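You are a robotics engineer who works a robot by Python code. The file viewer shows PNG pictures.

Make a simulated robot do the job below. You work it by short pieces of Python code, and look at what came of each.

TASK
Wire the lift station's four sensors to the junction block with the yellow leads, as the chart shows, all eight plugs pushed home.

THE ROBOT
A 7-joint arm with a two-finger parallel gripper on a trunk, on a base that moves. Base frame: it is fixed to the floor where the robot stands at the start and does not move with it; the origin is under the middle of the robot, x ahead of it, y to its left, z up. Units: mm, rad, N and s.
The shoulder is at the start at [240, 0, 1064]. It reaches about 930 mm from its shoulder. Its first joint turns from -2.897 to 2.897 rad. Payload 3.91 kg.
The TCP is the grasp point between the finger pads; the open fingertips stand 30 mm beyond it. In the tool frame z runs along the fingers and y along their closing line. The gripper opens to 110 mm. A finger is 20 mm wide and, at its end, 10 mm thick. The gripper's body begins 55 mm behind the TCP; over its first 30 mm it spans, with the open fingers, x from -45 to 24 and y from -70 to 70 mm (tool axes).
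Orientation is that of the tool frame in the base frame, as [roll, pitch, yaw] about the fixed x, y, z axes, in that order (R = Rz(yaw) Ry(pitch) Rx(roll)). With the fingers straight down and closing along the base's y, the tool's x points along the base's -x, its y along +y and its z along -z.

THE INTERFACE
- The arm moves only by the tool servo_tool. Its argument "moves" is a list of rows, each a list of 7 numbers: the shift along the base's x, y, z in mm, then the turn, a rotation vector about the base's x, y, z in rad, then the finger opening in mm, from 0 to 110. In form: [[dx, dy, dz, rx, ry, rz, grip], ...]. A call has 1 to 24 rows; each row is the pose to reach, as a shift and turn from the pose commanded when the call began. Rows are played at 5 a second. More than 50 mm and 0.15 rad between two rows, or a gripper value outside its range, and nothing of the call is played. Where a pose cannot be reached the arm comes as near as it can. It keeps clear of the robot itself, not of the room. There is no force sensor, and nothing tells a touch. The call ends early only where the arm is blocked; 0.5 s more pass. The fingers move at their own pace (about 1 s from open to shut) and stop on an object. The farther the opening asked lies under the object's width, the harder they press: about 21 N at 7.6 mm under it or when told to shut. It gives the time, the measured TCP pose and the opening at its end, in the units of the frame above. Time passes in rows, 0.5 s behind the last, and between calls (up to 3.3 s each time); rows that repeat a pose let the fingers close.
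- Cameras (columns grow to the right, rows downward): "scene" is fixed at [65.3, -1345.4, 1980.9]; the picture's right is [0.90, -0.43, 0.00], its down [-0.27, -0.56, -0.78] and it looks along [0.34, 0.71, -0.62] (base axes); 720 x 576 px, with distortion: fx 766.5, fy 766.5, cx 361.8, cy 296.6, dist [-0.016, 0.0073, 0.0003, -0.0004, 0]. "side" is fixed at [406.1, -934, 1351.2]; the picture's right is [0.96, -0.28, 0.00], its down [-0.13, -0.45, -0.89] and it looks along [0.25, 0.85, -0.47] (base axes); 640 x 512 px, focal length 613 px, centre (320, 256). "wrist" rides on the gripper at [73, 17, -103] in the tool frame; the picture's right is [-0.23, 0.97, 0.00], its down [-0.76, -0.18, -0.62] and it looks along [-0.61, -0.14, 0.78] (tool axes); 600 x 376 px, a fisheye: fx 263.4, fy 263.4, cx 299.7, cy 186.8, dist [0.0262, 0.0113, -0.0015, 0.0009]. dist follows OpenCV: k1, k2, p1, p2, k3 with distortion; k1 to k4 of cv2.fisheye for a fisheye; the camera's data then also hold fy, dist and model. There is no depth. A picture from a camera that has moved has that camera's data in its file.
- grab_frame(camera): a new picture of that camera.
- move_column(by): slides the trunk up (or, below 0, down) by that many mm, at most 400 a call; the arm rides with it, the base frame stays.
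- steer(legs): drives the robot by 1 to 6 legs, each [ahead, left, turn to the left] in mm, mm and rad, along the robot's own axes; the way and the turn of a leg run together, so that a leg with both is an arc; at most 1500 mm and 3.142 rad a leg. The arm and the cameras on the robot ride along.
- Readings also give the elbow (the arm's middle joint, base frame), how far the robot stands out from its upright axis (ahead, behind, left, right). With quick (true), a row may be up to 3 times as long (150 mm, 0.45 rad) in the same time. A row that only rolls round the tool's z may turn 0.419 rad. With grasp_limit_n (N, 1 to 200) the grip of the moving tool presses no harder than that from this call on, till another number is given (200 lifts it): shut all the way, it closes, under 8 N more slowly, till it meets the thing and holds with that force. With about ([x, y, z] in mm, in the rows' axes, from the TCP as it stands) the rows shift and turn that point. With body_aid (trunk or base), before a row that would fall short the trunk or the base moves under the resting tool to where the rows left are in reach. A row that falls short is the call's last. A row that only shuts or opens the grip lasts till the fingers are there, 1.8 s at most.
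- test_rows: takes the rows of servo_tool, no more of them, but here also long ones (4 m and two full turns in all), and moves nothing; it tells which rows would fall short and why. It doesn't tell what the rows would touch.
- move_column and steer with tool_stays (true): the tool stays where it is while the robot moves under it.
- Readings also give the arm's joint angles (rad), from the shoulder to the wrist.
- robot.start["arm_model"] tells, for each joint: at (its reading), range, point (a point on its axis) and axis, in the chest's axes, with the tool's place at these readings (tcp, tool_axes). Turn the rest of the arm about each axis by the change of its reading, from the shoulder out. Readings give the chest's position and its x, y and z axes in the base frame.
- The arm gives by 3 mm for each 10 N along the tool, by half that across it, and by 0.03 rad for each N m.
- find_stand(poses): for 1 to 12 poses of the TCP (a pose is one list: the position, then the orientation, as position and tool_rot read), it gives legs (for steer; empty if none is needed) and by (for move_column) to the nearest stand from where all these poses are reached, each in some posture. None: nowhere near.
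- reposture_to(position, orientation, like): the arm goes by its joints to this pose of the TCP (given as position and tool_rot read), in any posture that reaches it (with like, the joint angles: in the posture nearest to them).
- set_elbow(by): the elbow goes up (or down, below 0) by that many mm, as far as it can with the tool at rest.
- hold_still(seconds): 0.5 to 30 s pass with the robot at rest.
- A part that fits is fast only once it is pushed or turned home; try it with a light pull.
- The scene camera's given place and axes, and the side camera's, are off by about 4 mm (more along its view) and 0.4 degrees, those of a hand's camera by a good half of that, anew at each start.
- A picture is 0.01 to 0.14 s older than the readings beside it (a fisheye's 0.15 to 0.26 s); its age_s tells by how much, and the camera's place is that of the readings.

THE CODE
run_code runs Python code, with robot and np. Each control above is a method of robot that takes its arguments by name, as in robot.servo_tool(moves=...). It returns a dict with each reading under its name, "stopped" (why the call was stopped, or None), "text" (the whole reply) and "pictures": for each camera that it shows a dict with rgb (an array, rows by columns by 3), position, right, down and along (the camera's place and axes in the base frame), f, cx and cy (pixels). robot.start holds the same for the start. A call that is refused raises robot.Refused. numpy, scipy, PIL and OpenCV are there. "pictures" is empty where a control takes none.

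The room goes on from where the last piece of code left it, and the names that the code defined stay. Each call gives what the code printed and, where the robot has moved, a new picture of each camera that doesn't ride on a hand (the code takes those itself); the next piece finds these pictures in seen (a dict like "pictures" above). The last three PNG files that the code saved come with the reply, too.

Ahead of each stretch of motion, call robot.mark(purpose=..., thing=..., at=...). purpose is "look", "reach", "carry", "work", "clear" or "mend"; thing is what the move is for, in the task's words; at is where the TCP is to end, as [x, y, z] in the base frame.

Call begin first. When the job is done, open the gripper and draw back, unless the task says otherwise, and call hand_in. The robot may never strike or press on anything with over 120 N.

Request:
begin()

```text
The code runs in /workdir/runs/start0.
t: 0.0
position: [434.0, -368.5, 1161.5]
tool_rot: [-3.141, 0.001, -3.141]
grip_width: 110.0
joint angles: [0.117, 1.939, 1.049, 1.754, 1.073, 1.972, 1.068]
elbow: [564.1, -66.8, 1211.0]
trunk travel left (down, up): [-579.0, 104.0]
robot x, y, heading: [0.5, 1.5, 0.003]
stands out: [636.0, 340.0, 340.0, 438.0]
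chest position: [140.3, -0.5, 1062.8]
chest axes: [[1.0, 0.0, 0.0], [0.0, 1.0, 0.0], [0.0, 0.0, 1.0]]
at 0 s; pictures: scene, side
```

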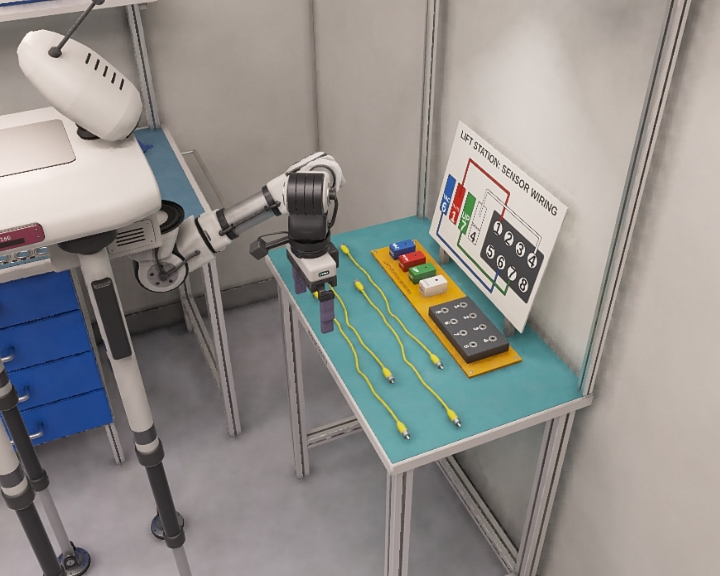

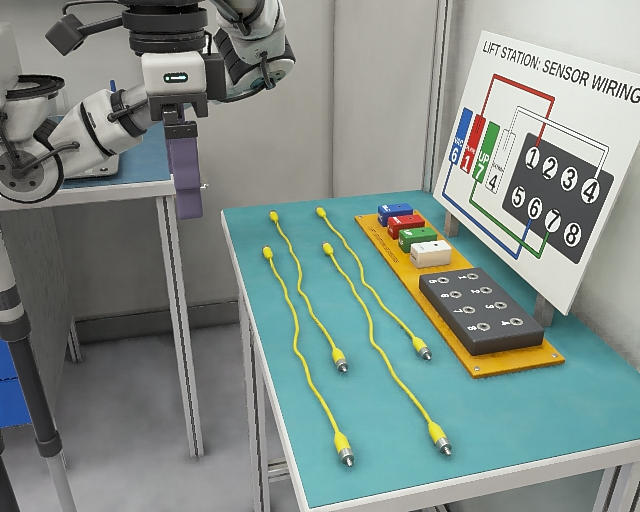

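```python
import cv2, json
from PIL import Image
print(robot.start.keys())
for k,v in robot.start.items():
    if k not in ('pictures',): print(k, v)
for k,p in robot.start['pictures'].items():
    print(k,{a:b for a,b in p.items() if a!='rgb'})
def save(a,name,box=None,s=1):
    if box is not None:
        a=a[box[1]:box[3],box[0]:box[2]]
    if s!=1: a=cv2.resize(a,None,fx=s,fy=s,interpolation=cv2.INTER_CUBIC)
    Image.fromarray(a).save(name)
P0=robot.start['pictures']
r=robot.grab_frame(camera='wrist')
W0=r['pictures']['wrist']
print({a:b for a,b in W0.items() if a!='rgb'})
save(W0['rgb'],'w0.png',s=2)
save(P0['side']['rgb'],'a.png',(340,20,640,390),3.5)
save(P0['scene']['rgb'],'b.png',(300,110,600,460),3.5)
```

```text
dict_keys(['stopped', 'text', 't', 'position', 'tool_rot', 'grip_width', 'joint angles', 'elbow', 'trunk travel left (down, up)', 'robot x, y, heading', 'stands out', 'chest position', 'chest axes', 'pictures', 'arm_model'])
stopped None
text t: 0.0
position: [434.0, -368.5, 1161.5]
tool_rot: [-3.141, 0.001, -3.141]
grip_width: 110.0
joint angles: [0.117, 1.939, 1.049, 1.754, 1.073, 1.972, 1.068]
elbow: [564.1, -66.8, 1211.0]
trunk travel left (down, up): [-579.0, 104.0]
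robot x, y, heading: [0.5, 1.5, 0.003]
stands out: [636.0, 340.0, 340.0, 438.0]
chest position: [140.3, -0.5, 1062.8]
chest axes: [[1.0, 0.0, 0.0], [0.0, 1.0, 0.0], [0.0, 0.0, 1.0]]
t 0.0
position [434.0, -368.5, 1161.5]
tool_rot [-3.141, 0.001, -3.141]
grip_width 110.0
joint angles [0.117, 1.939, 1.049, 1.754, 1.073, 1.972, 1.068]
elbow [564.1, -66.8, 1211.0]
trunk travel left (down, up) [-579.0, 104.0]
robot x, y, heading [0.5, 1.5, 0.003]
stands out [636.0, 340.0, 340.0, 438.0]
chest position [140.3, -0.5, 1062.8]
chest axes [[1.0, 0.0, 0.0], [0.0, 1.0, 0.0], [0.0, 0.0, 1.0]]
arm_model {'at': [0.11676, 1.93906, 1.04929, 1.75475, 1.07373, 1.9717, 1.06797], 'range': [[-2.86234, 2.86234], [-1.15192, 2.16421], [-2.56563, 2.56563], [0.03491, 2.56563], [-2.86234, 2.86234], [-2.00713, 2.00713], [-3.00197, 3.00197]], 'point': [[100.0, 0.0, 100.0], [100.0, 0.0, 0.0], [200.1, -11.7, 38.9], [423.7, -68.8, 146.0], [402.9, -170.8, 206.5], [294.2, -368.2, 302.3], [294.2, -368.3, 232.3]], 'axis': [[0.0, 0.0, -1.0], [-0.1165, -0.9932, 0.0], [0.9266, -0.1087, 0.3601], [0.2521, -0.5311, -0.809], [-0.444, -0.8062, 0.391], [0.876, -0.4823, 0.0001], [-0.0003, -0.0007, -1.0]], 'slides': [False, False, False, False, False, False, False], 'tcp': [294.2, -368.4, 97.3], 'tool_axes': [[-1.0, 0.0005, 0.0003], [0.0005, 1.0, -0.0007], [-0.0003, -0.0007, -1.0]]}
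scene {'position': array([   65.3, -1345.4,  1980.9]), 'right': array([ 0.903 , -0.4297,  0.    ]), 'down': array([-0.2664, -0.5599, -0.7846]), 'along': array([ 0.3371,  0.7085, -0.6201]), 'f': 766.5, 'cx': 361.8, 'cy': 296.6, 'fy': 766.5, 'dist': array([-0.016 ,  0.0073,  0.0003, -0.0004,  0.    ]), 'model': 'radial', 'age_s': 0.101}
wrist {'position': array([ 361.8, -350.5, 1262. ]), 'right': array([ 2.275e-01,  9.737e-01, -3.000e-04]), 'down': array([ 0.7626, -0.1779,  0.622 ]), 'along': array([ 0.6056, -0.1417, -0.7831]), 'f': 263.4, 'cx': 299.7, 'cy': 186.8, 'fy': 263.4, 'dist': array([ 0.0262,  0.0113, -0.0015,  0.0009]), 'model': 'fisheye', 'age_s': 0.25}
side {'position': array([ 406.1, -934. , 1351.2]), 'right': array([ 0.9609, -0.277 ,  0.    ]), 'down': array([-0.1289, -0.447 , -0.8852]), 'along': array([ 0.2452,  0.8506, -0.4652]), 'f': 613.4, 'cx': 320.0, 'cy': 256.0, 'age_s': 0.074}
{'position': array([ 361.8, -350.5, 1262. ]), 'right': array([ 2.275e-01,  9.737e-01, -3.000e-04]), 'down': array([ 0.7626, -0.1779,  0.622 ]), 'along': array([ 0.6056, -0.1417, -0.7831]), 'f': 263.4, 'cx': 299.7, 'cy': 186.8, 'fy': 263.4, 'dist': array([ 0.0262,  0.0113, -0.0015,  0.0009]), 'model': 'fisheye', 'age_s': 0.25}
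at 0 s; pictures: w0.png, a.png, b.png
```

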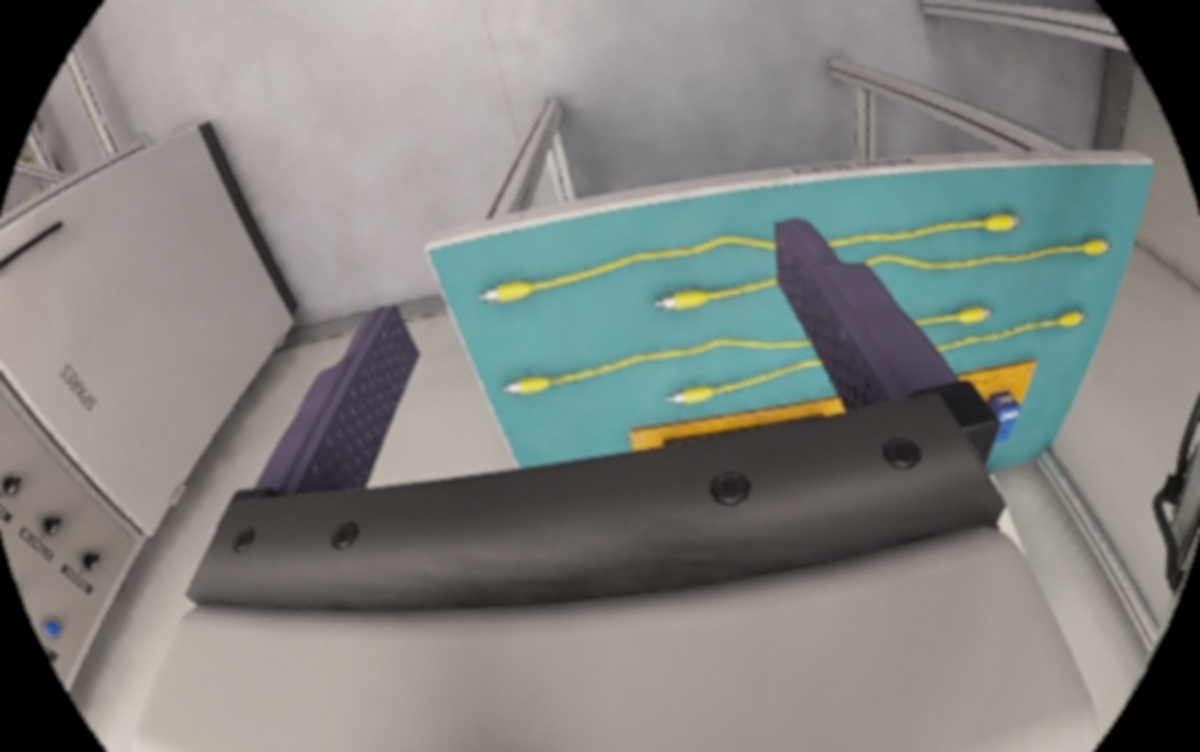

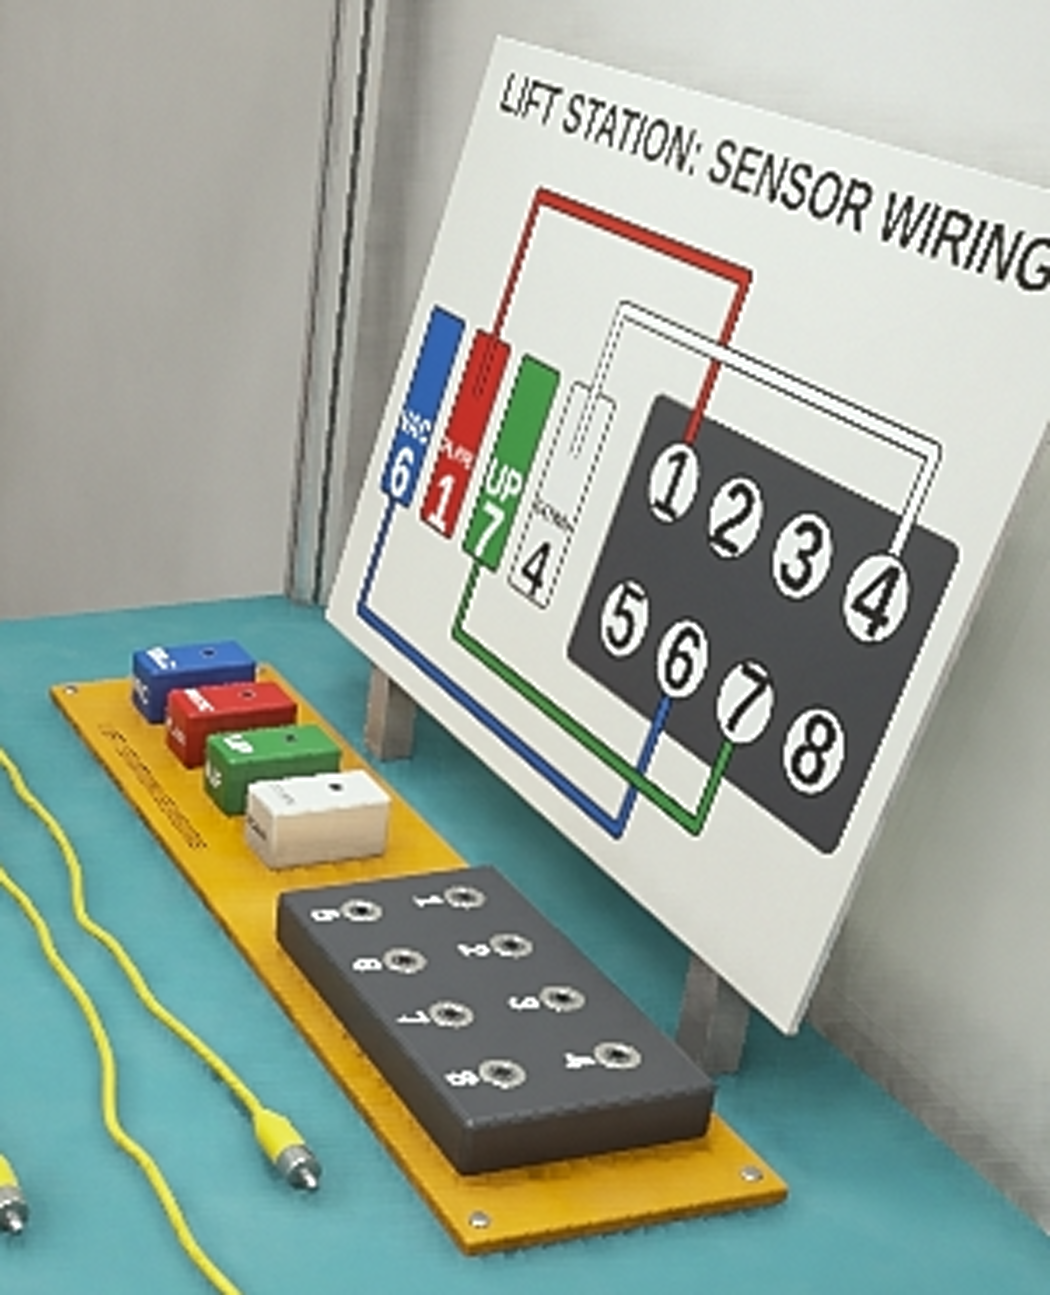

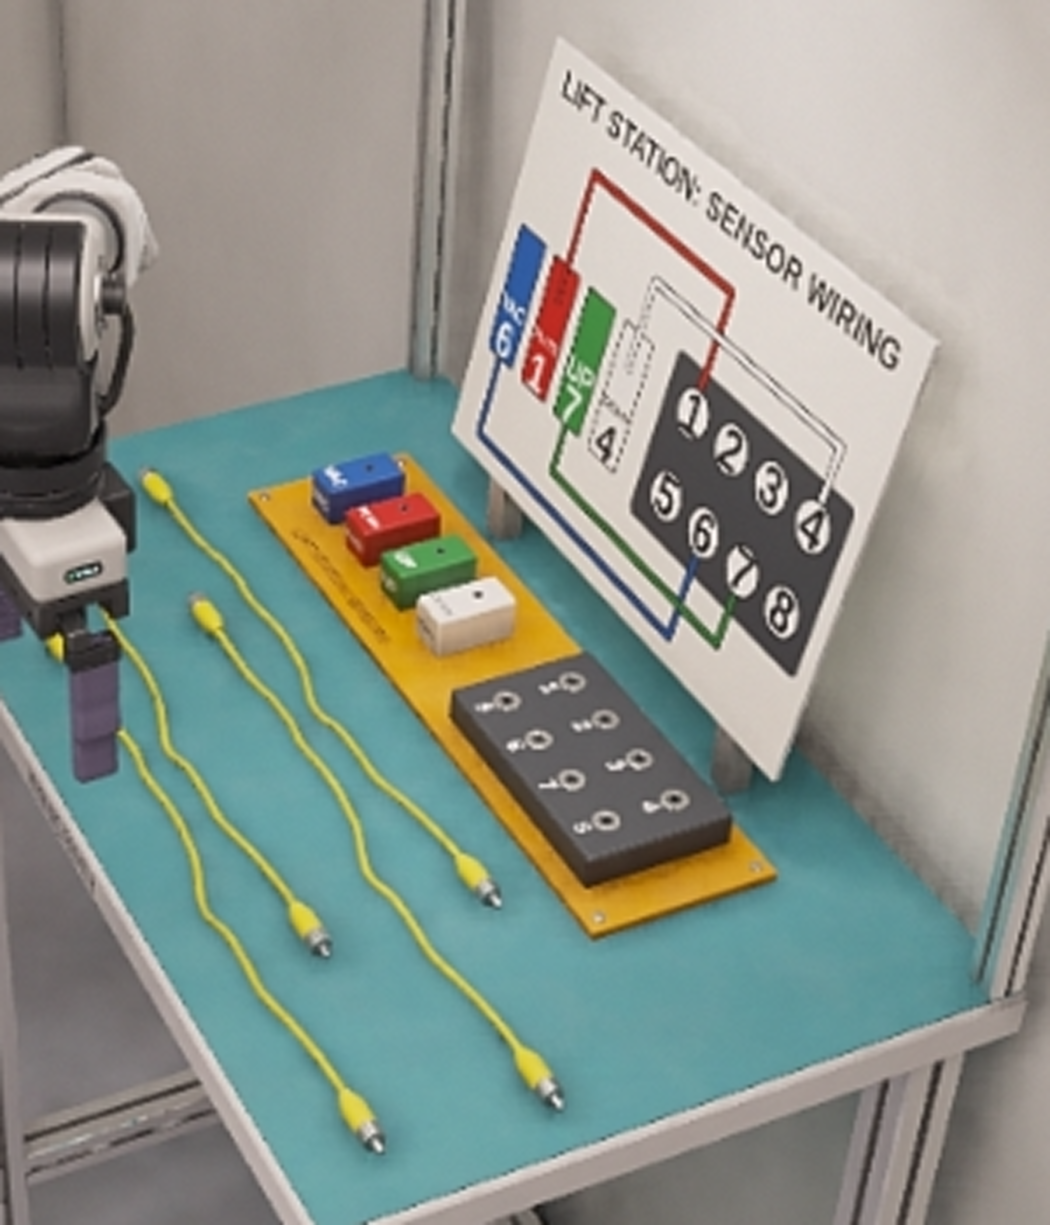

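```python
from scipy.spatial.transform import Rotation as Rot
from scipy.optimize import least_squares
def Rc(c): 
    M=np.array([c['right'],c['down'],c['along']],float)
    u,_,vt=np.linalg.svd(M); return u@vt
def proj(c,X):
    X=np.atleast_2d(np.array(X,float)); q=(X-c['position'])@Rc(c).T
    m=c.get('model'); f=c['f']; fy=c.get('fy',f)
    if m=='fisheye':
        r=np.hypot(q[:,0],q[:,1]); th=np.arctan2(r,q[:,2]); k=c['dist']
        td=th*(1+k[0]*th**2+k[1]*th**4+k[2]*th**6+k[3]*th**8)
        x=q[:,0]/np.maximum(r,1e-9)*td; y=q[:,1]/np.maximum(r,1e-9)*td
    else:
        x=q[:,0]/q[:,2]; y=q[:,1]/q[:,2]
        if m=='radial':
            k1,k2,p1,p2,k3=c['dist']; r2=x*x+y*y; g=1+k1*r2+k2*r2**2+k3*r2**3
            x,y=x*g+2*p1*x*y+p2*(r2+2*x*x), y*g+p1*(r2+2*y*y)+2*p2*x*y
    return np.stack([f*x+c['cx'],fy*y+c['cy']],1)
def ray(c,uv):
    m=c.get('model'); f=c['f']; fy=c.get('fy',f)
    x=(uv[0]-c['cx'])/f; y=(uv[1]-c['cy'])/fy
    if m=='fisheye':
        td=np.hypot(x,y); th=td; k=c['dist']
        for i in range(20): th=td/(1+k[0]*th**2+k[1]*th**4+k[2]*th**6+k[3]*th**8)
        d=np.array([x/max(td,1e-9)*np.sin(th),y/max(td,1e-9)*np.sin(th),np.cos(th)])
    else:
        if m=='radial':
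            x,y=cv2.undistortPoints(np.array([[[x,y]]]),np.eye(3),np.array(c['dist'])).ravel()
        d=np.array([x,y,1.]); d/=np.linalg.norm(d)
    return Rc(c).T@d
def onz(c,uv,z):
    d=ray(c,uv); return c['position']+d*(z-c['position'][2])/d[2]
def tri(obs):
    A=np.zeros((3,3)); b=np.zeros(3)
    for c,uv in obs:
        d=ray(c,uv); M=np.eye(3)-np.outer(d,d); A+=M; b+=M@c['position']
    X=np.linalg.solve(A,b)
    return X,[np.round(proj(c,X)[0]-uv,2) for c,uv in obs]
def zoom(a,box,s,name,grid=10,pts=None):
    x0,y0,x1,y1=box
    b=cv2.resize(a[y0:y1,x0:x1],None,fx=s,fy=s,interpolation=cv2.INTER_CUBIC).copy()
    if grid:
        for x in range((x0+grid-1)//grid*grid,x1,grid):
            X=int((x-x0+.5)*s); cv2.line(b,(X,0),(X,8),(255,0,255),1); cv2.putText(b,str(x),(X-12,20),0,.4,(255,0,255),1)
        for y in range((y0+grid-1)//grid*grid,y1,grid):
            Y=int((y-y0+.5)*s); cv2.line(b,(0,Y),(8,Y),(255,0,255),1); cv2.putText(b,str(y),(10,Y+4),0,.4,(255,0,255),1)
    if pts is not None:
        for p in pts:
            cv2.circle(b,(int(round((p[0]-x0+.5)*s-.5)),int(round((p[1]-y0+.5)*s-.5))),2,(255,0,0),-1)
    if name: Image.fromarray(b).save(name)
    return b
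np.set_printoptions(precision=3,suppress=True)
zoom(P0['side']['rgb'],(320,330,470,480),8,'a.png')
zoom(P0['side']['rgb'],(350,190,580,385),5,'b.png')
zoom(P0['scene']['rgb'],(365,230,530,385),7,'c.png')
```

```text
at 0 s; pictures: a.png, b.png, c.png
```

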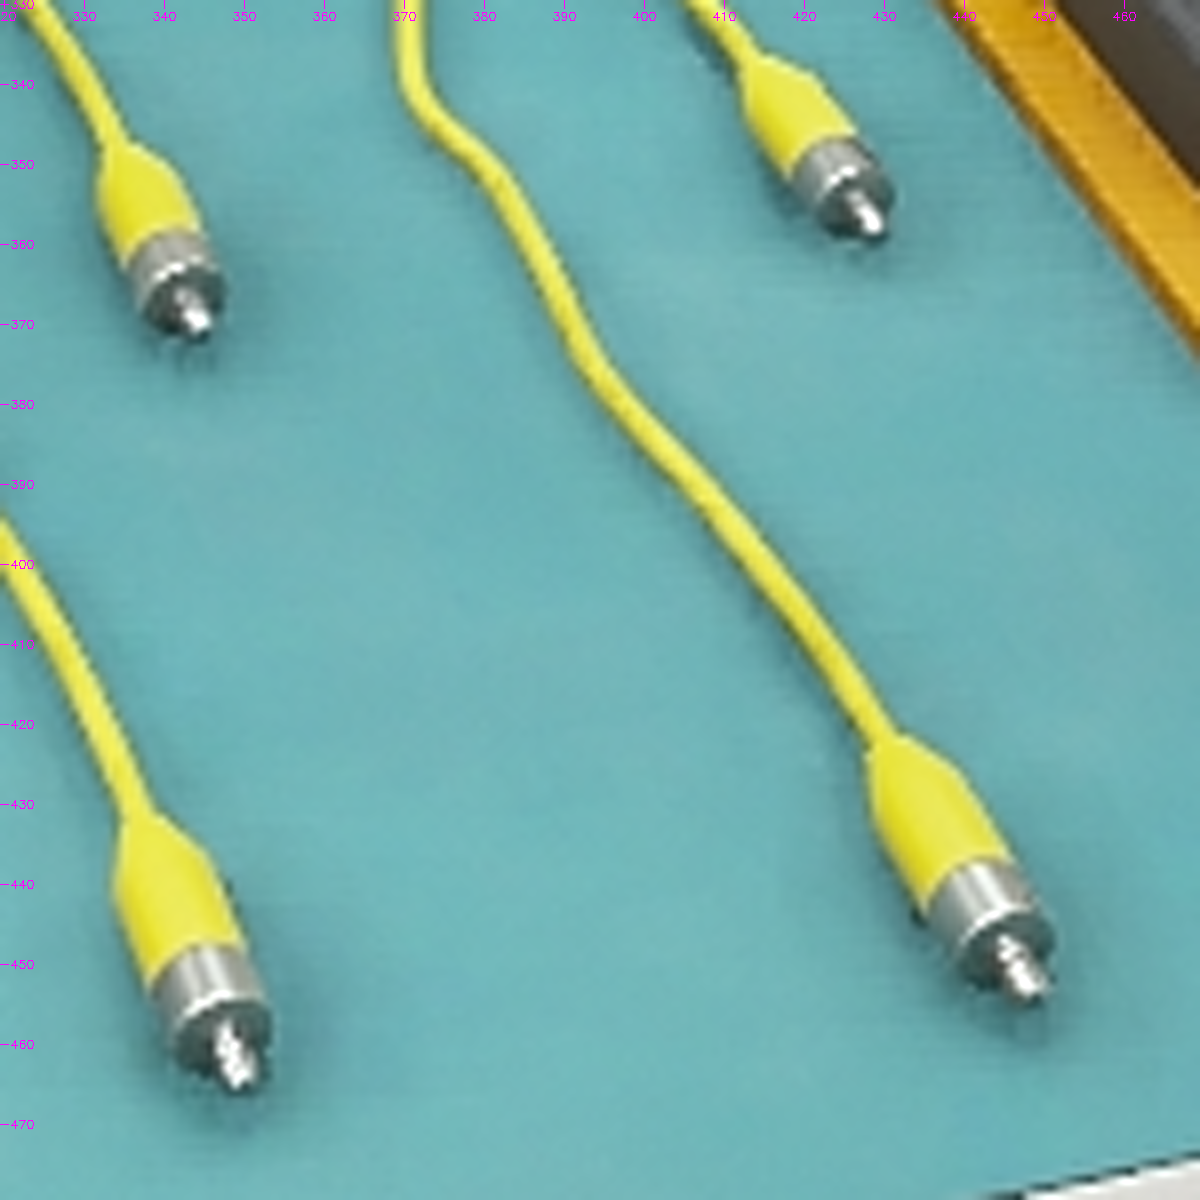

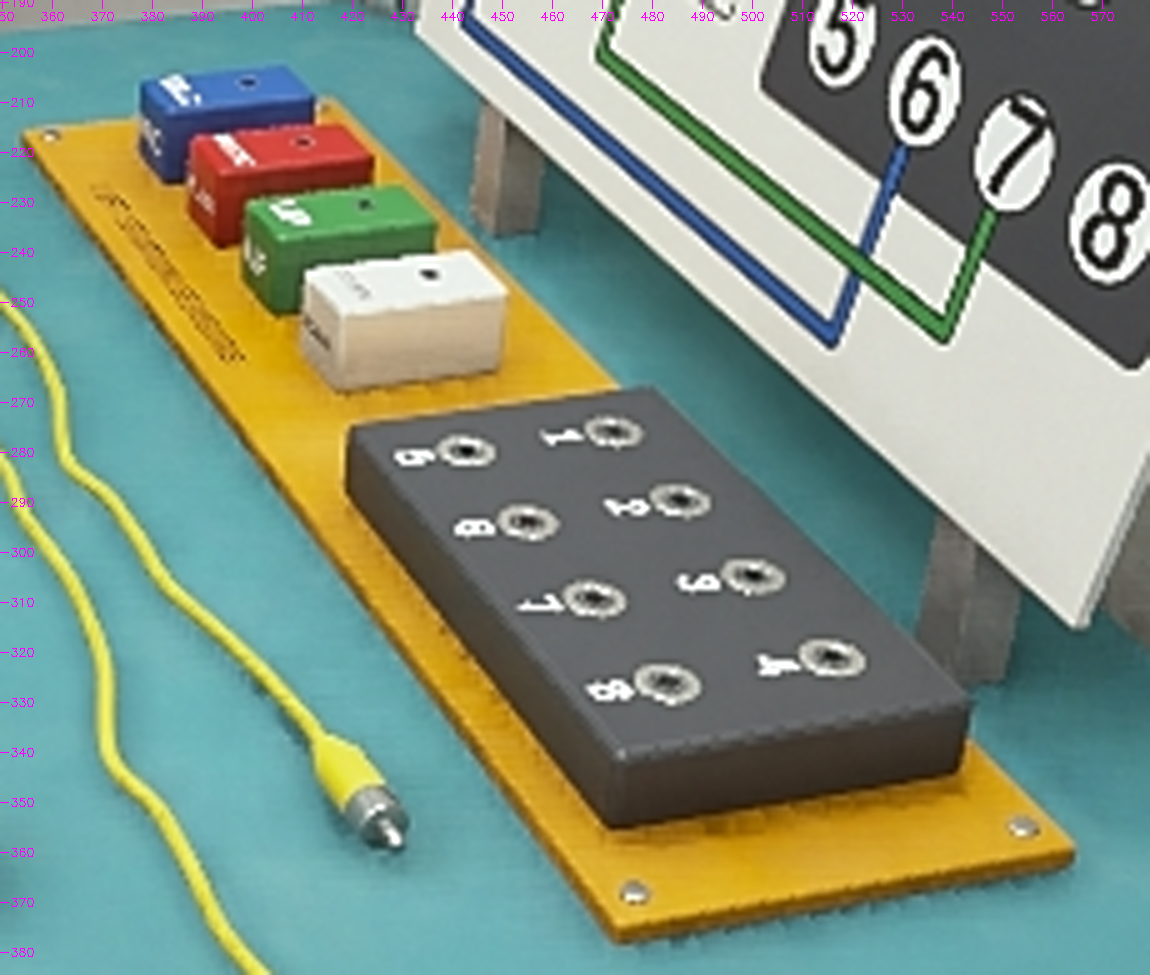

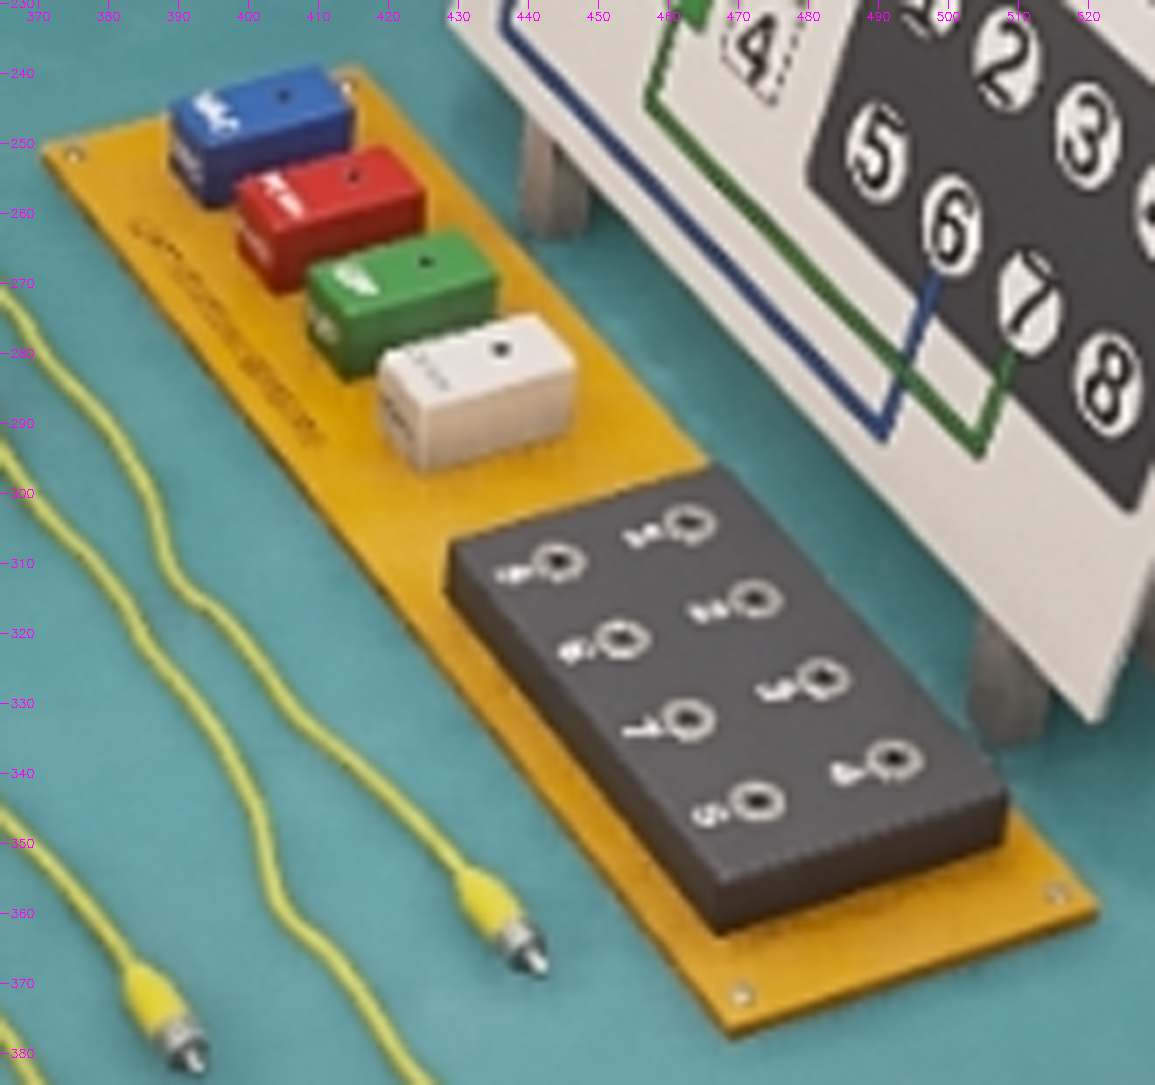

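```python
def uz(x0,y0,s): return lambda X,Y: np.array([x0+(X+.5)/s-.5,y0+(Y+.5)/s-.5])
a=uz(350,190,5); b=uz(365,230,7)
F={}
def add(n,**k): F.setdefault(n,{}).update(k)
for n,p,q in [('blue',(248,81),(284,96)),('red',(303,142),(354,176)),('green',(365,205),(426,261)),('white',(430,274),(501,349)),
 ('1',(614,431),(689,524)),('2',(680,500),(755,599)),('3',(753,576),(823,678)),('4',(832,658),(893,759)),
 ('5',(466,451),(558,562)),('6',(528,522),(622,638)),('7',(595,599),(688,719)),('8',(667,683),(757,801)),
 ('s1',(51,135),(74,154)),('s2',(322,109),(347,88)),('s3',(635,892),(742,995)),('s4',(1022,827),(1057,893)),
 ('chBR',(1080,628),(1094,722)),('blueL',(833,345),(882,439)),('greenL',(944,341),(978,456)),('gl2',(600,58),(651,105))]:
    add(n,side=a(*p),scene=b(*q))
for n,f in F.items():
    print(n,*tri([(P0[k],v) for k,v in f.items()]))
zoom(P0['side']['rgb'],(215,190,365,290),8,'a.png')
zoom(P0['scene']['rgb'],(370,350,480,480),8,'b.png')
zoom(W0['rgb'],(205,65,585,245),4,'c.png',grid=20)
```

```text
blue [835.138  25.311 908.88 ] [array([ 0.56, -0.18]), array([-0.4 ,  0.16])]
red [835.738 -24.843 905.994] [array([ 0.76, -0.22]), array([-0.53,  0.2 ])]
green [834.13  -79.668 906.336] [array([ 0.55, -0.14]), array([-0.38,  0.12])]
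white [ 832.126 -134.187  906.727] [array([ 0.59, -0.13]), array([-0.4 ,  0.12])]
1 [ 844.422 -234.524  901.026] [array([ 0.59, -0.06]), array([-0.38,  0.06])]
2 [ 843.594 -275.282  900.664] [array([ 0.78, -0.04]), array([-0.49,  0.06])]
3 [ 842.842 -316.3    899.976] [array([0.79, 0.01]), array([-0.49,  0.02])]
4 [ 842.446 -356.662  898.96 ] [array([0.79, 0.07]), array([-0.47, -0.01])]
5 [ 796.389 -233.816  901.544] [array([ 0.55, -0.12]), array([-0.35,  0.1 ])]
6 [ 796.148 -273.802  900.545] [array([ 0.61, -0.11]), array([-0.38,  0.09])]
7 [ 794.044 -316.623  901.51 ] [array([ 0.61, -0.07]), array([-0.37,  0.07])]
8 [ 793.596 -356.84   900.558] [array([ 0.82, -0.05]), array([-0.49,  0.06])]
s1 [772.844  64.808 877.845] [array([ 0.26, -0.12]), array([-0.19,  0.1 ])]
s2 [882.305  61.4   876.621] [array([ 0.2 , -0.05]), array([-0.15,  0.05])]
s3 [ 758.096 -409.25   880.005] [array([ 0.76, -0.08]), array([-0.44,  0.08])]
s4 [ 873.315 -404.296  871.461] [array([1.17, 0.35]), array([-0.68, -0.16])]
chBR [ 894.969 -383.745  915.721] [array([0.64, 0.18]), array([-0.37, -0.09])]
blueL [ 899.097 -256.759  933.124] [array([0.69, 0.03]), array([-0.43, -0.  ])]
greenL [ 903.134 -300.124  955.802] [array([0.84, 0.1 ]), array([-0.51, -0.04])]
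gl2 [909.567 -93.189 956.691] [array([ 0.95, -0.11]), array([-0.65,  0.1 ])]
at 0 s; pictures: a.png, b.png, c.png
```

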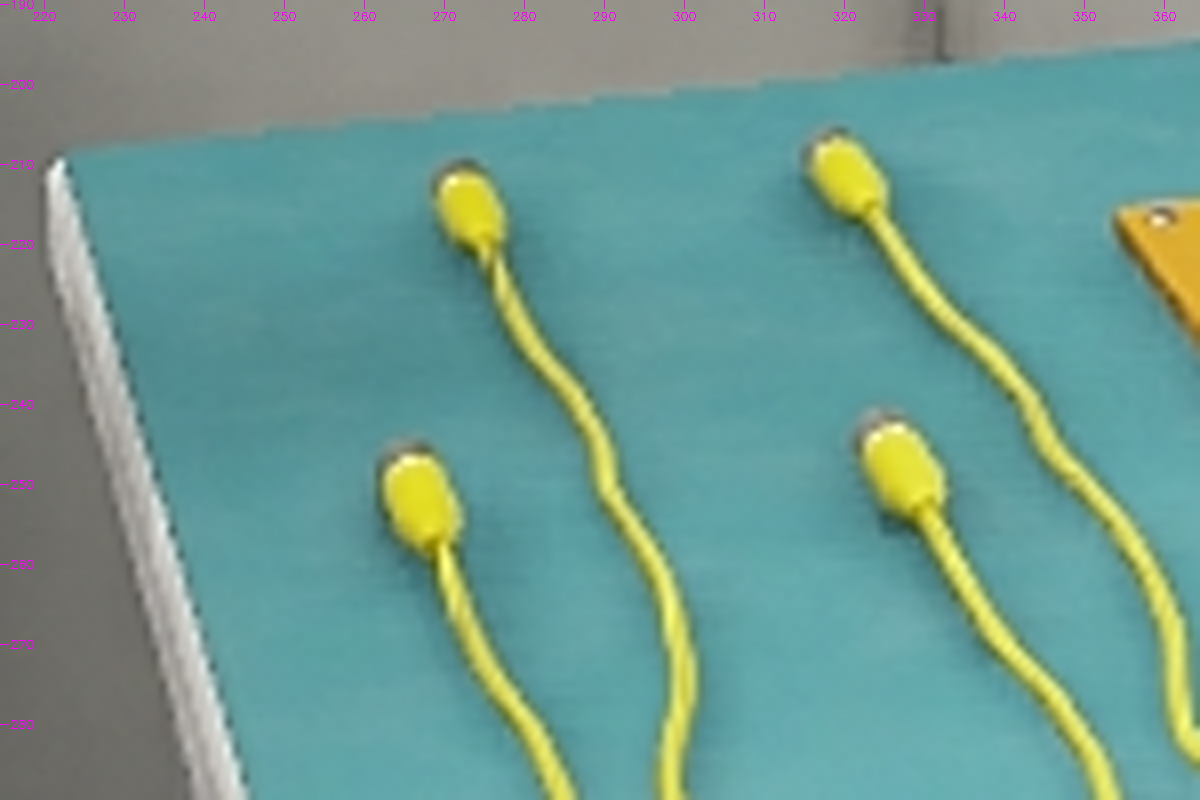

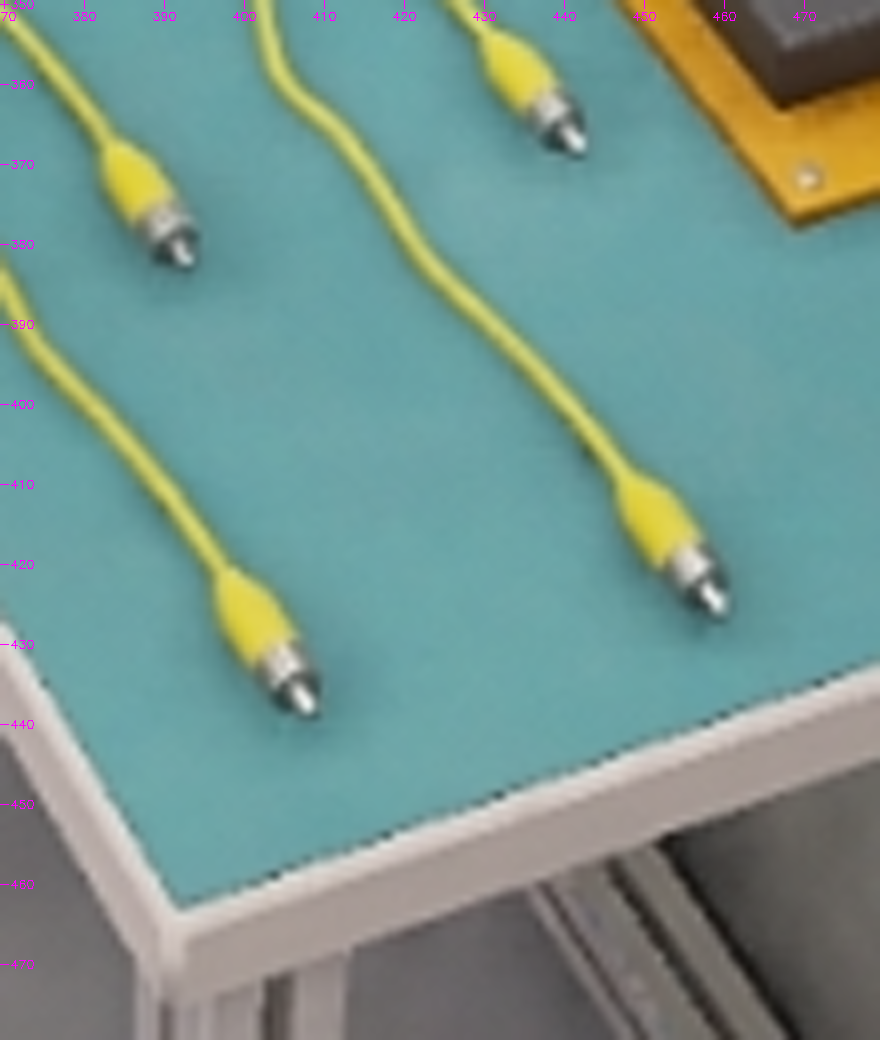

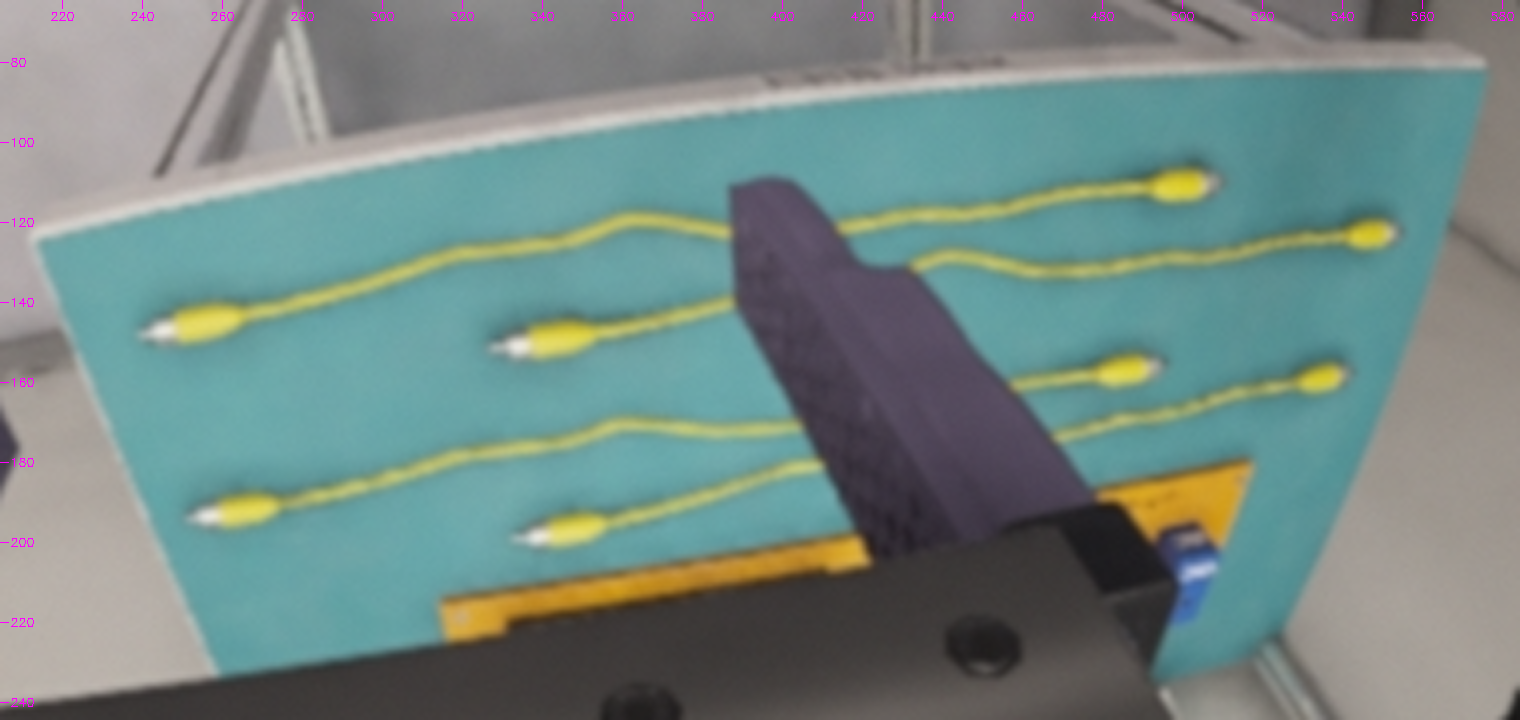

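```python
CAM={'side':P0['side'],'scene':P0['scene'],'w0':W0}
sa=uz(320,330,8); sb=uz(215,190,8); cb=uz(370,350,8); w=uz(205,65,4); c3=uz(300,110,3.5); s3=uz(340,20,3.5)
# leads A (nearest robot),B,C,D ; R = right end(-y), L = left end (+y)
add('AR_tip',side=sa(242,1080),scene=cb(311,710),w0=w(140,335))
add('BR_tip',side=sa(201,327),scene=cb(188,261),w0=w(489,349))
add('CR_tip',side=sa(1032,987),scene=cb(720,608),w0=w(188,518))
add('DR_tip',side=sa(874,226),scene=cb(579,148),w0=w(513,540))
add('AR_tail',side=sa(140,822),scene=cb(226,575),w0=w(243,317))
add('BR_tail',side=sa(118,150),scene=cb(112,146),w0=w(596,335))
add('CR_tail',side=sa(888,744),scene=cb(626,480),w0=w(279,505))
add('DR_tail',side=sa(752,66),scene=cb(490,37),w0=w(607,523))
add('AL_tail',side=sb(440,541),w0=w(1151,188))
add('BL_tail',side=sb(486,243),w0=w(1346,236))
add('CL_tail',side=sb(924,508),w0=w(1098,376),scene=c3(219,632))
add('DL_tail',side=sb(872,210),w0=w(1298,382),scene=c3(169,504))
add('AL_mid',side=sb(420,497),w0=w(1178,186))
add('BL_mid',side=sb(470,207),w0=w(1369,234))
add('CL_mid',side=sb(901,469),w0=w(1124,372),scene=c3(208,616))
add('DL_mid',side=sb(847,176),w0=w(1320,378),scene=c3(157,488))
add('tFL',side=sb(67,153),w0=w(1484,70))
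add('tFR',scene=cb(180,910),w0=w(37,242),side=np.array([309.,507]))
add('s3',w0=w(461,617)); add('s1',w0=w(1240,477))
add('chTL',side=s3(499,36),scene=c3(560,37))
add('chBL',side=s3(326,620),scene=c3(452,432))
for n,f in F.items():
    if 'w0' in f or n.startswith('ch'): print(n,*tri([(CAM[k],v) for k,v in f.items()]))
```

```text
s1 [778.314  80.104 867.637] [array([0.14, 1.3 ]), array([-0.96, -0.25]), array([0.07, 1.14])]
s3 [ 764.123 -399.53   868.869] [array([0.18, 1.53]), array([-0.9 ,  0.15]), array([0.39, 1.19])]
chBR [ 894.969 -383.745  915.721] [array([0.64, 0.18]), array([-0.37, -0.09])]
AR_tip [ 561.374 -504.373  869.29 ] [array([-0.3 ,  1.09]), array([-0.97,  0.24]), array([0.37, 1.41])]
BR_tip [ 603.93  -357.953  869.277] [array([-0.13,  1.07]), array([-0.96,  0.2 ]), array([0.34, 1.48])]
CR_tip [ 665.654 -518.348  869.072] [array([-0.17,  1.52]), array([-0.97,  0.27]), array([0.44, 1.37])]
DR_tip [ 715.469 -364.474  869.415] [array([0.29, 1.44]), array([-0.99,  0.04]), array([0.32, 1.19])]
AR_tail [ 563.045 -457.515  869.658] [array([0.23, 1.02]), array([-0.97,  0.02]), array([0.2 , 1.07])]
BR_tail [ 605.637 -311.129  869.68 ] [array([0.36, 1.  ]), array([-0.97, -0.11]), array([0.09, 1.01])]
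CR_tail [ 667.136 -471.813  869.022] [array([-0.02,  1.4 ]), array([-0.81,  0.04]), array([0.31, 1.08])]
DR_tail [ 715.82  -316.636  868.47 ] [array([0.5 , 0.98]), array([-0.99,  0.18]), array([0.28, 1.04])]
AL_tail [575.65  -36.151 869.745] [array([-0.69,  0.6 ]), array([0.26, 0.79])]
BL_tail [617.229 107.686 870.28 ] [array([-0.55,  0.62]), array([0.26, 0.7 ])]
CL_tail [679.555 -50.38  868.862] [array([0.52, 1.03]), array([-0.27,  0.86]), array([-1.16, -0.48])]
DL_tail [712.078 101.833 868.437] [array([0.12, 1.17]), array([-0.33,  1.07]), array([-1.11, -0.58])]
AL_mid [574.249 -22.99  873.765] [array([-0.69,  0.62]), array([0.27, 0.81])]
BL_mid [616.877 124.136 872.437] [array([-0.61,  0.69]), array([0.3 , 0.79])]
CL_mid [678.984 -34.629 870.833] [array([0.42, 0.86]), array([-0.07,  0.98]), array([-1.07, -0.16])]
DL_mid [710.639 118.493 871.002] [array([0.12, 0.93]), array([0.01, 1.11]), array([-0.95, -0.11])]
tFL [530.651 202.144 864.576] [array([-0.73,  0.61]), array([0.27, 0.87])]
tFR [ 509.892 -536.441  859.814] [array([-1.17, -0.23]), array([0.21, 1.14]), array([0.24, 1.63])]
chTL [ 966.944   29.767 1209.152] [array([ 0.79, -0.1 ]), array([-0.56,  0.07])]
chBL [903.739  29.329 917.26 ] [array([ 0.6 , -0.13]), array([-0.44,  0.12])]
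at 0 s; pictures: none, as the robot has not moved
```

```python
def toolR(r): return Rot.from_euler('xyz',r['tool_rot']).as_matrix()
R0=toolR(robot.start); T0=np.array(robot.start['position'])
pts=[T0+R0@np.array([x,y,z]) for x in(-10,10) for y in (-55,55,-65,65) for z in (30,0)]
zoom(P0['side']['rgb'],(20,0,260,230),5,'a.png',pts=proj(P0['side'],pts),grid=20)
zoom(P0['scene']['rgb'],(240,160,370,345),6,'b.png',pts=proj(P0['scene'],pts))
zoom(W0['rgb'],(100,80,520,280),3,'c.png',pts=proj(W0,pts),grid=20)
AM=robot.start['arm_model']
def fk(q,chest=np.array([140.,0,1063.])):
    R=np.eye(3); t=np.zeros(3); P=[]
    for i in range(7):
        ax=np.array(AM['axis'][i]); ax=ax/np.linalg.norm(ax); p=np.array(AM['point'][i])
        P.append(R@p+t+chest)
        Ri=Rot.from_rotvec(ax*(q[i]-AM['at'][i])).as_matrix()
        t=R@(p-Ri@p)+t; R=R@Ri
    return R@np.array(AM['tcp'])+t+chest, R@np.array(AM['tool_axes']).T, P
print(fk(AM['at']))
print(robot.grab_frame(camera='side')['text'])
```

```text
(array([ 434.2, -368.4, 1160.3]), array([[-1.   ,  0.001, -0.   ],
       [ 0.001,  1.   , -0.001],
       [ 0.   , -0.001, -1.   ]]), [array([ 240.,    0., 1163.]), array([ 240.,    0., 1063.]), array([ 340.1,  -11.7, 1101.9]), array([ 563.7,  -68.8, 1209. ]), array([ 542.9, -170.8, 1269.5]), array([ 434.2, -368.2, 1365.3]), array([ 434.2, -368.3, 1295.3])])
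taken
at 0 s; pictures: a.png, b.png, c.png
```

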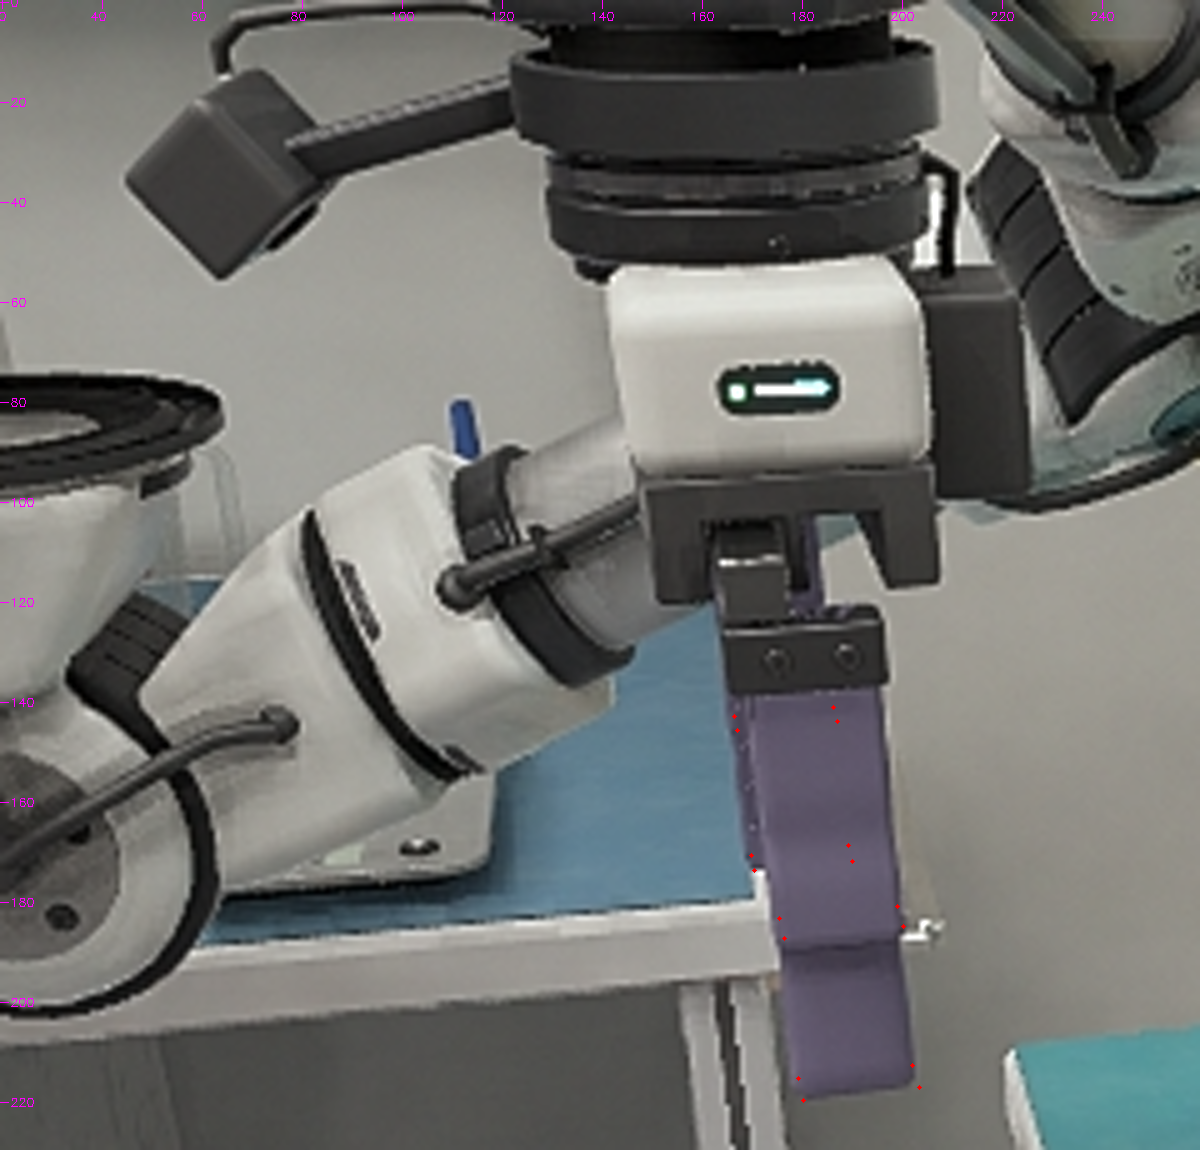

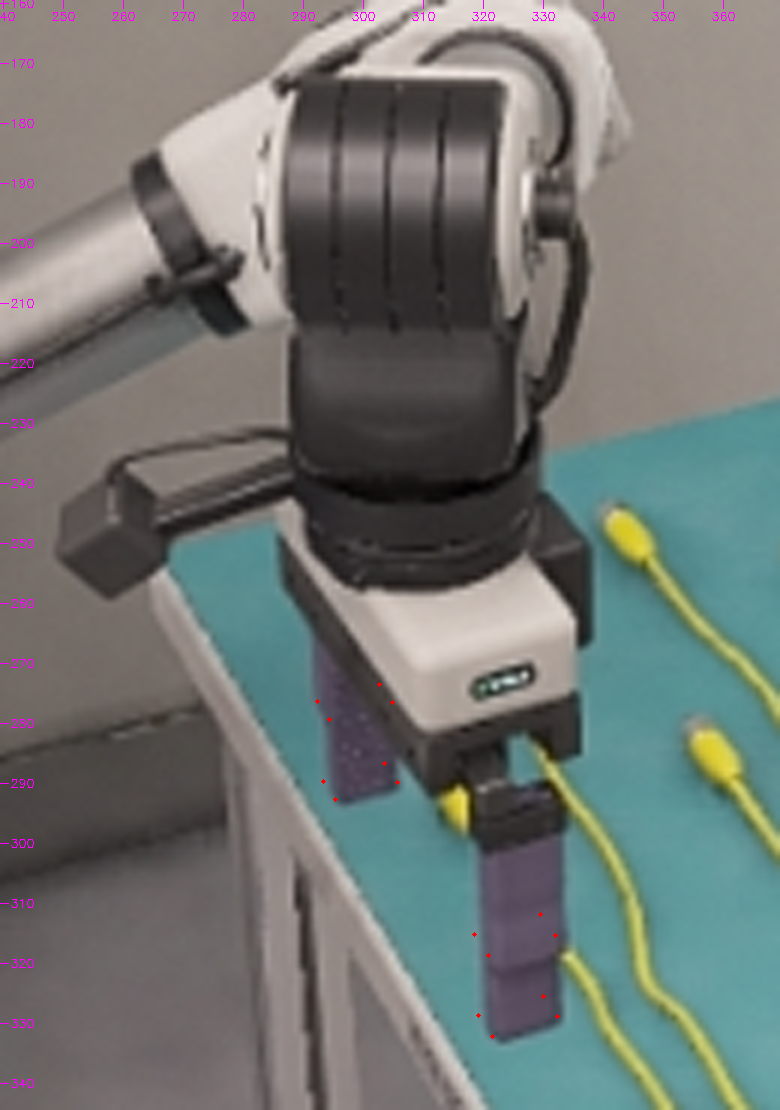

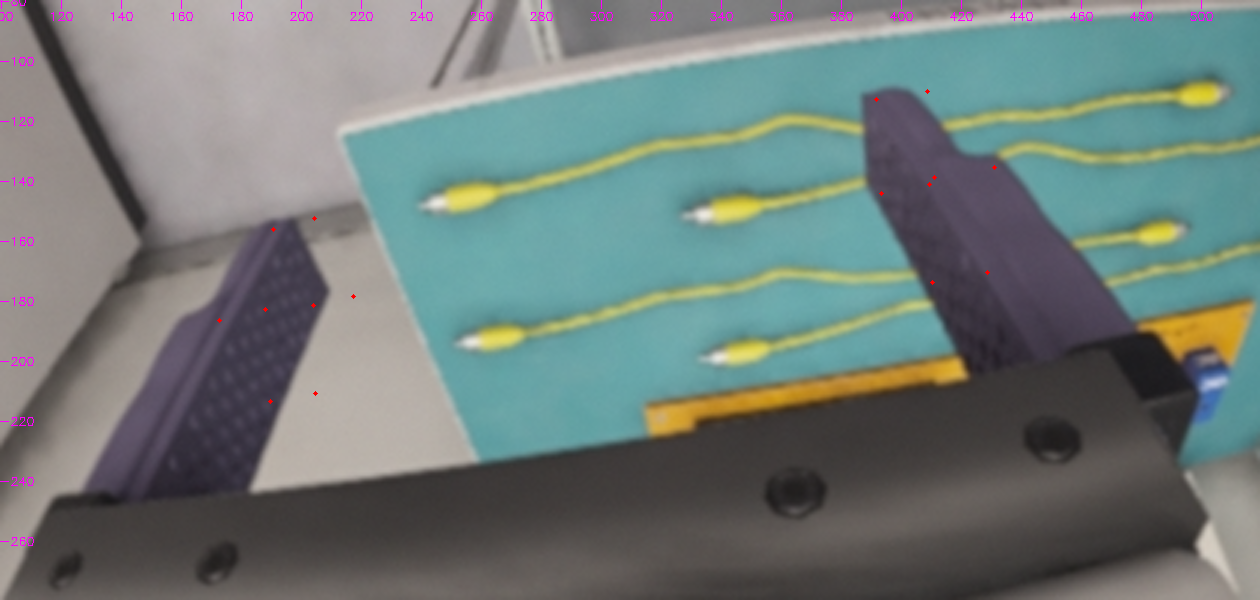

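```python
from scipy.spatial.transform import Slerp
from scipy.interpolate import PchipInterpolator, CubicSpline
S=np.sqrt(.5); EZ=np.array([0,0,1.])
def Rdn(d,n,beta=np.pi/4):
    d=np.array(d,float); d/=np.linalg.norm(d); n=np.array(n,float); n=n-d*(n@d); n/=np.linalg.norm(n)
    z=np.cos(beta)*d+np.sin(beta)*n; x=np.sin(beta)*d-np.cos(beta)*n
    return np.stack([x,np.cross(z,x),z],1)
GT=np.array([0,0,30.])   # fingertip centre in the tool frame
cmd={'p':np.array([434.2,-368.3,1160.3]),'R':np.diag([-1.,1,-1]),'g':110.}
def row(p,R,g):
    return [*map(float,p-cmd['p']),*map(float,Rot.from_matrix(R@cmd['R'].T).as_rotvec()),float(g)]
RR=Rdn([0,-1,0],[0,0,-1]); RL=Rdn([0,1,0],[0,0,-1]); RI=Rdn([0,0,-1],[1,0,0])
def tcp(G,R): return np.array(G,float)-R@GT
seq=[((716,-340,930),RR),((716,-340,870),RR),((740,-310,950),RR),((848,-230,945),RI),((848,-230,900),RI),((790,-200,990),RI),((712,125,930),RL),((712,125,870),RL),((730,100,950),RL),((840,-20,950),RI),((840,-20,910),RI)]
print(robot.test_rows(moves=[row(tcp(G,R),R,36) for G,R in seq]))
seq=[((666,-495,930),RR),((666,-495,870),RR),((700,-450,950),RR),((846,-352,945),RI),((846,-352,900),RI),((790,-300,990),RI),((575,-15,930),RL),((575,-15,870),RL),((610,-20,950),RL),((840,30,950),RI),((840,30,910),RI),((562,-480,930),RR),((562,-480,870),RR)]
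print(robot.test_rows(moves=[row(tcp(G,R),R,36) for G,R in seq]))
```

```text
{'stopped': None, 'text': 'would fall short: row 7, 8, 9, 10 (row 7: joint 7 at its end (1 is at the shoulder); short by 123.0 mm and 0.838 rad; another posture of the arm reaches the last pose; with body_aid the robot looks for a place from which the rows are in reach)', 'would fall short': 'row 7, 8, 9, 10 (row 7: joint 7 at its end (1 is at the shoulder); short by 123.0 mm and 0.838 rad; another posture of the arm reaches the last pose; with body_aid the robot looks for a place from which the rows are in reach)', 'pictures': {}}
{'stopped': None, 'text': 'would fall short: row 7, 8, 9, 10 (row 7: joint 6, 7 at its end (1 is at the shoulder); short by 38.0 mm and 0.244 rad; another posture of the arm reaches the last pose; with body_aid the robot looks for a place from which the rows are in reach)', 'would fall short': 'row 7, 8, 9, 10 (row 7: joint 6, 7 at its end (1 is at the shoulder); short by 38.0 mm and 0.244 rad; another posture of the arm reaches the last pose; with body_aid the robot looks for a place from which the rows are in reach)', 'pictures': {}}
at 0 s; pictures: scene, side
```

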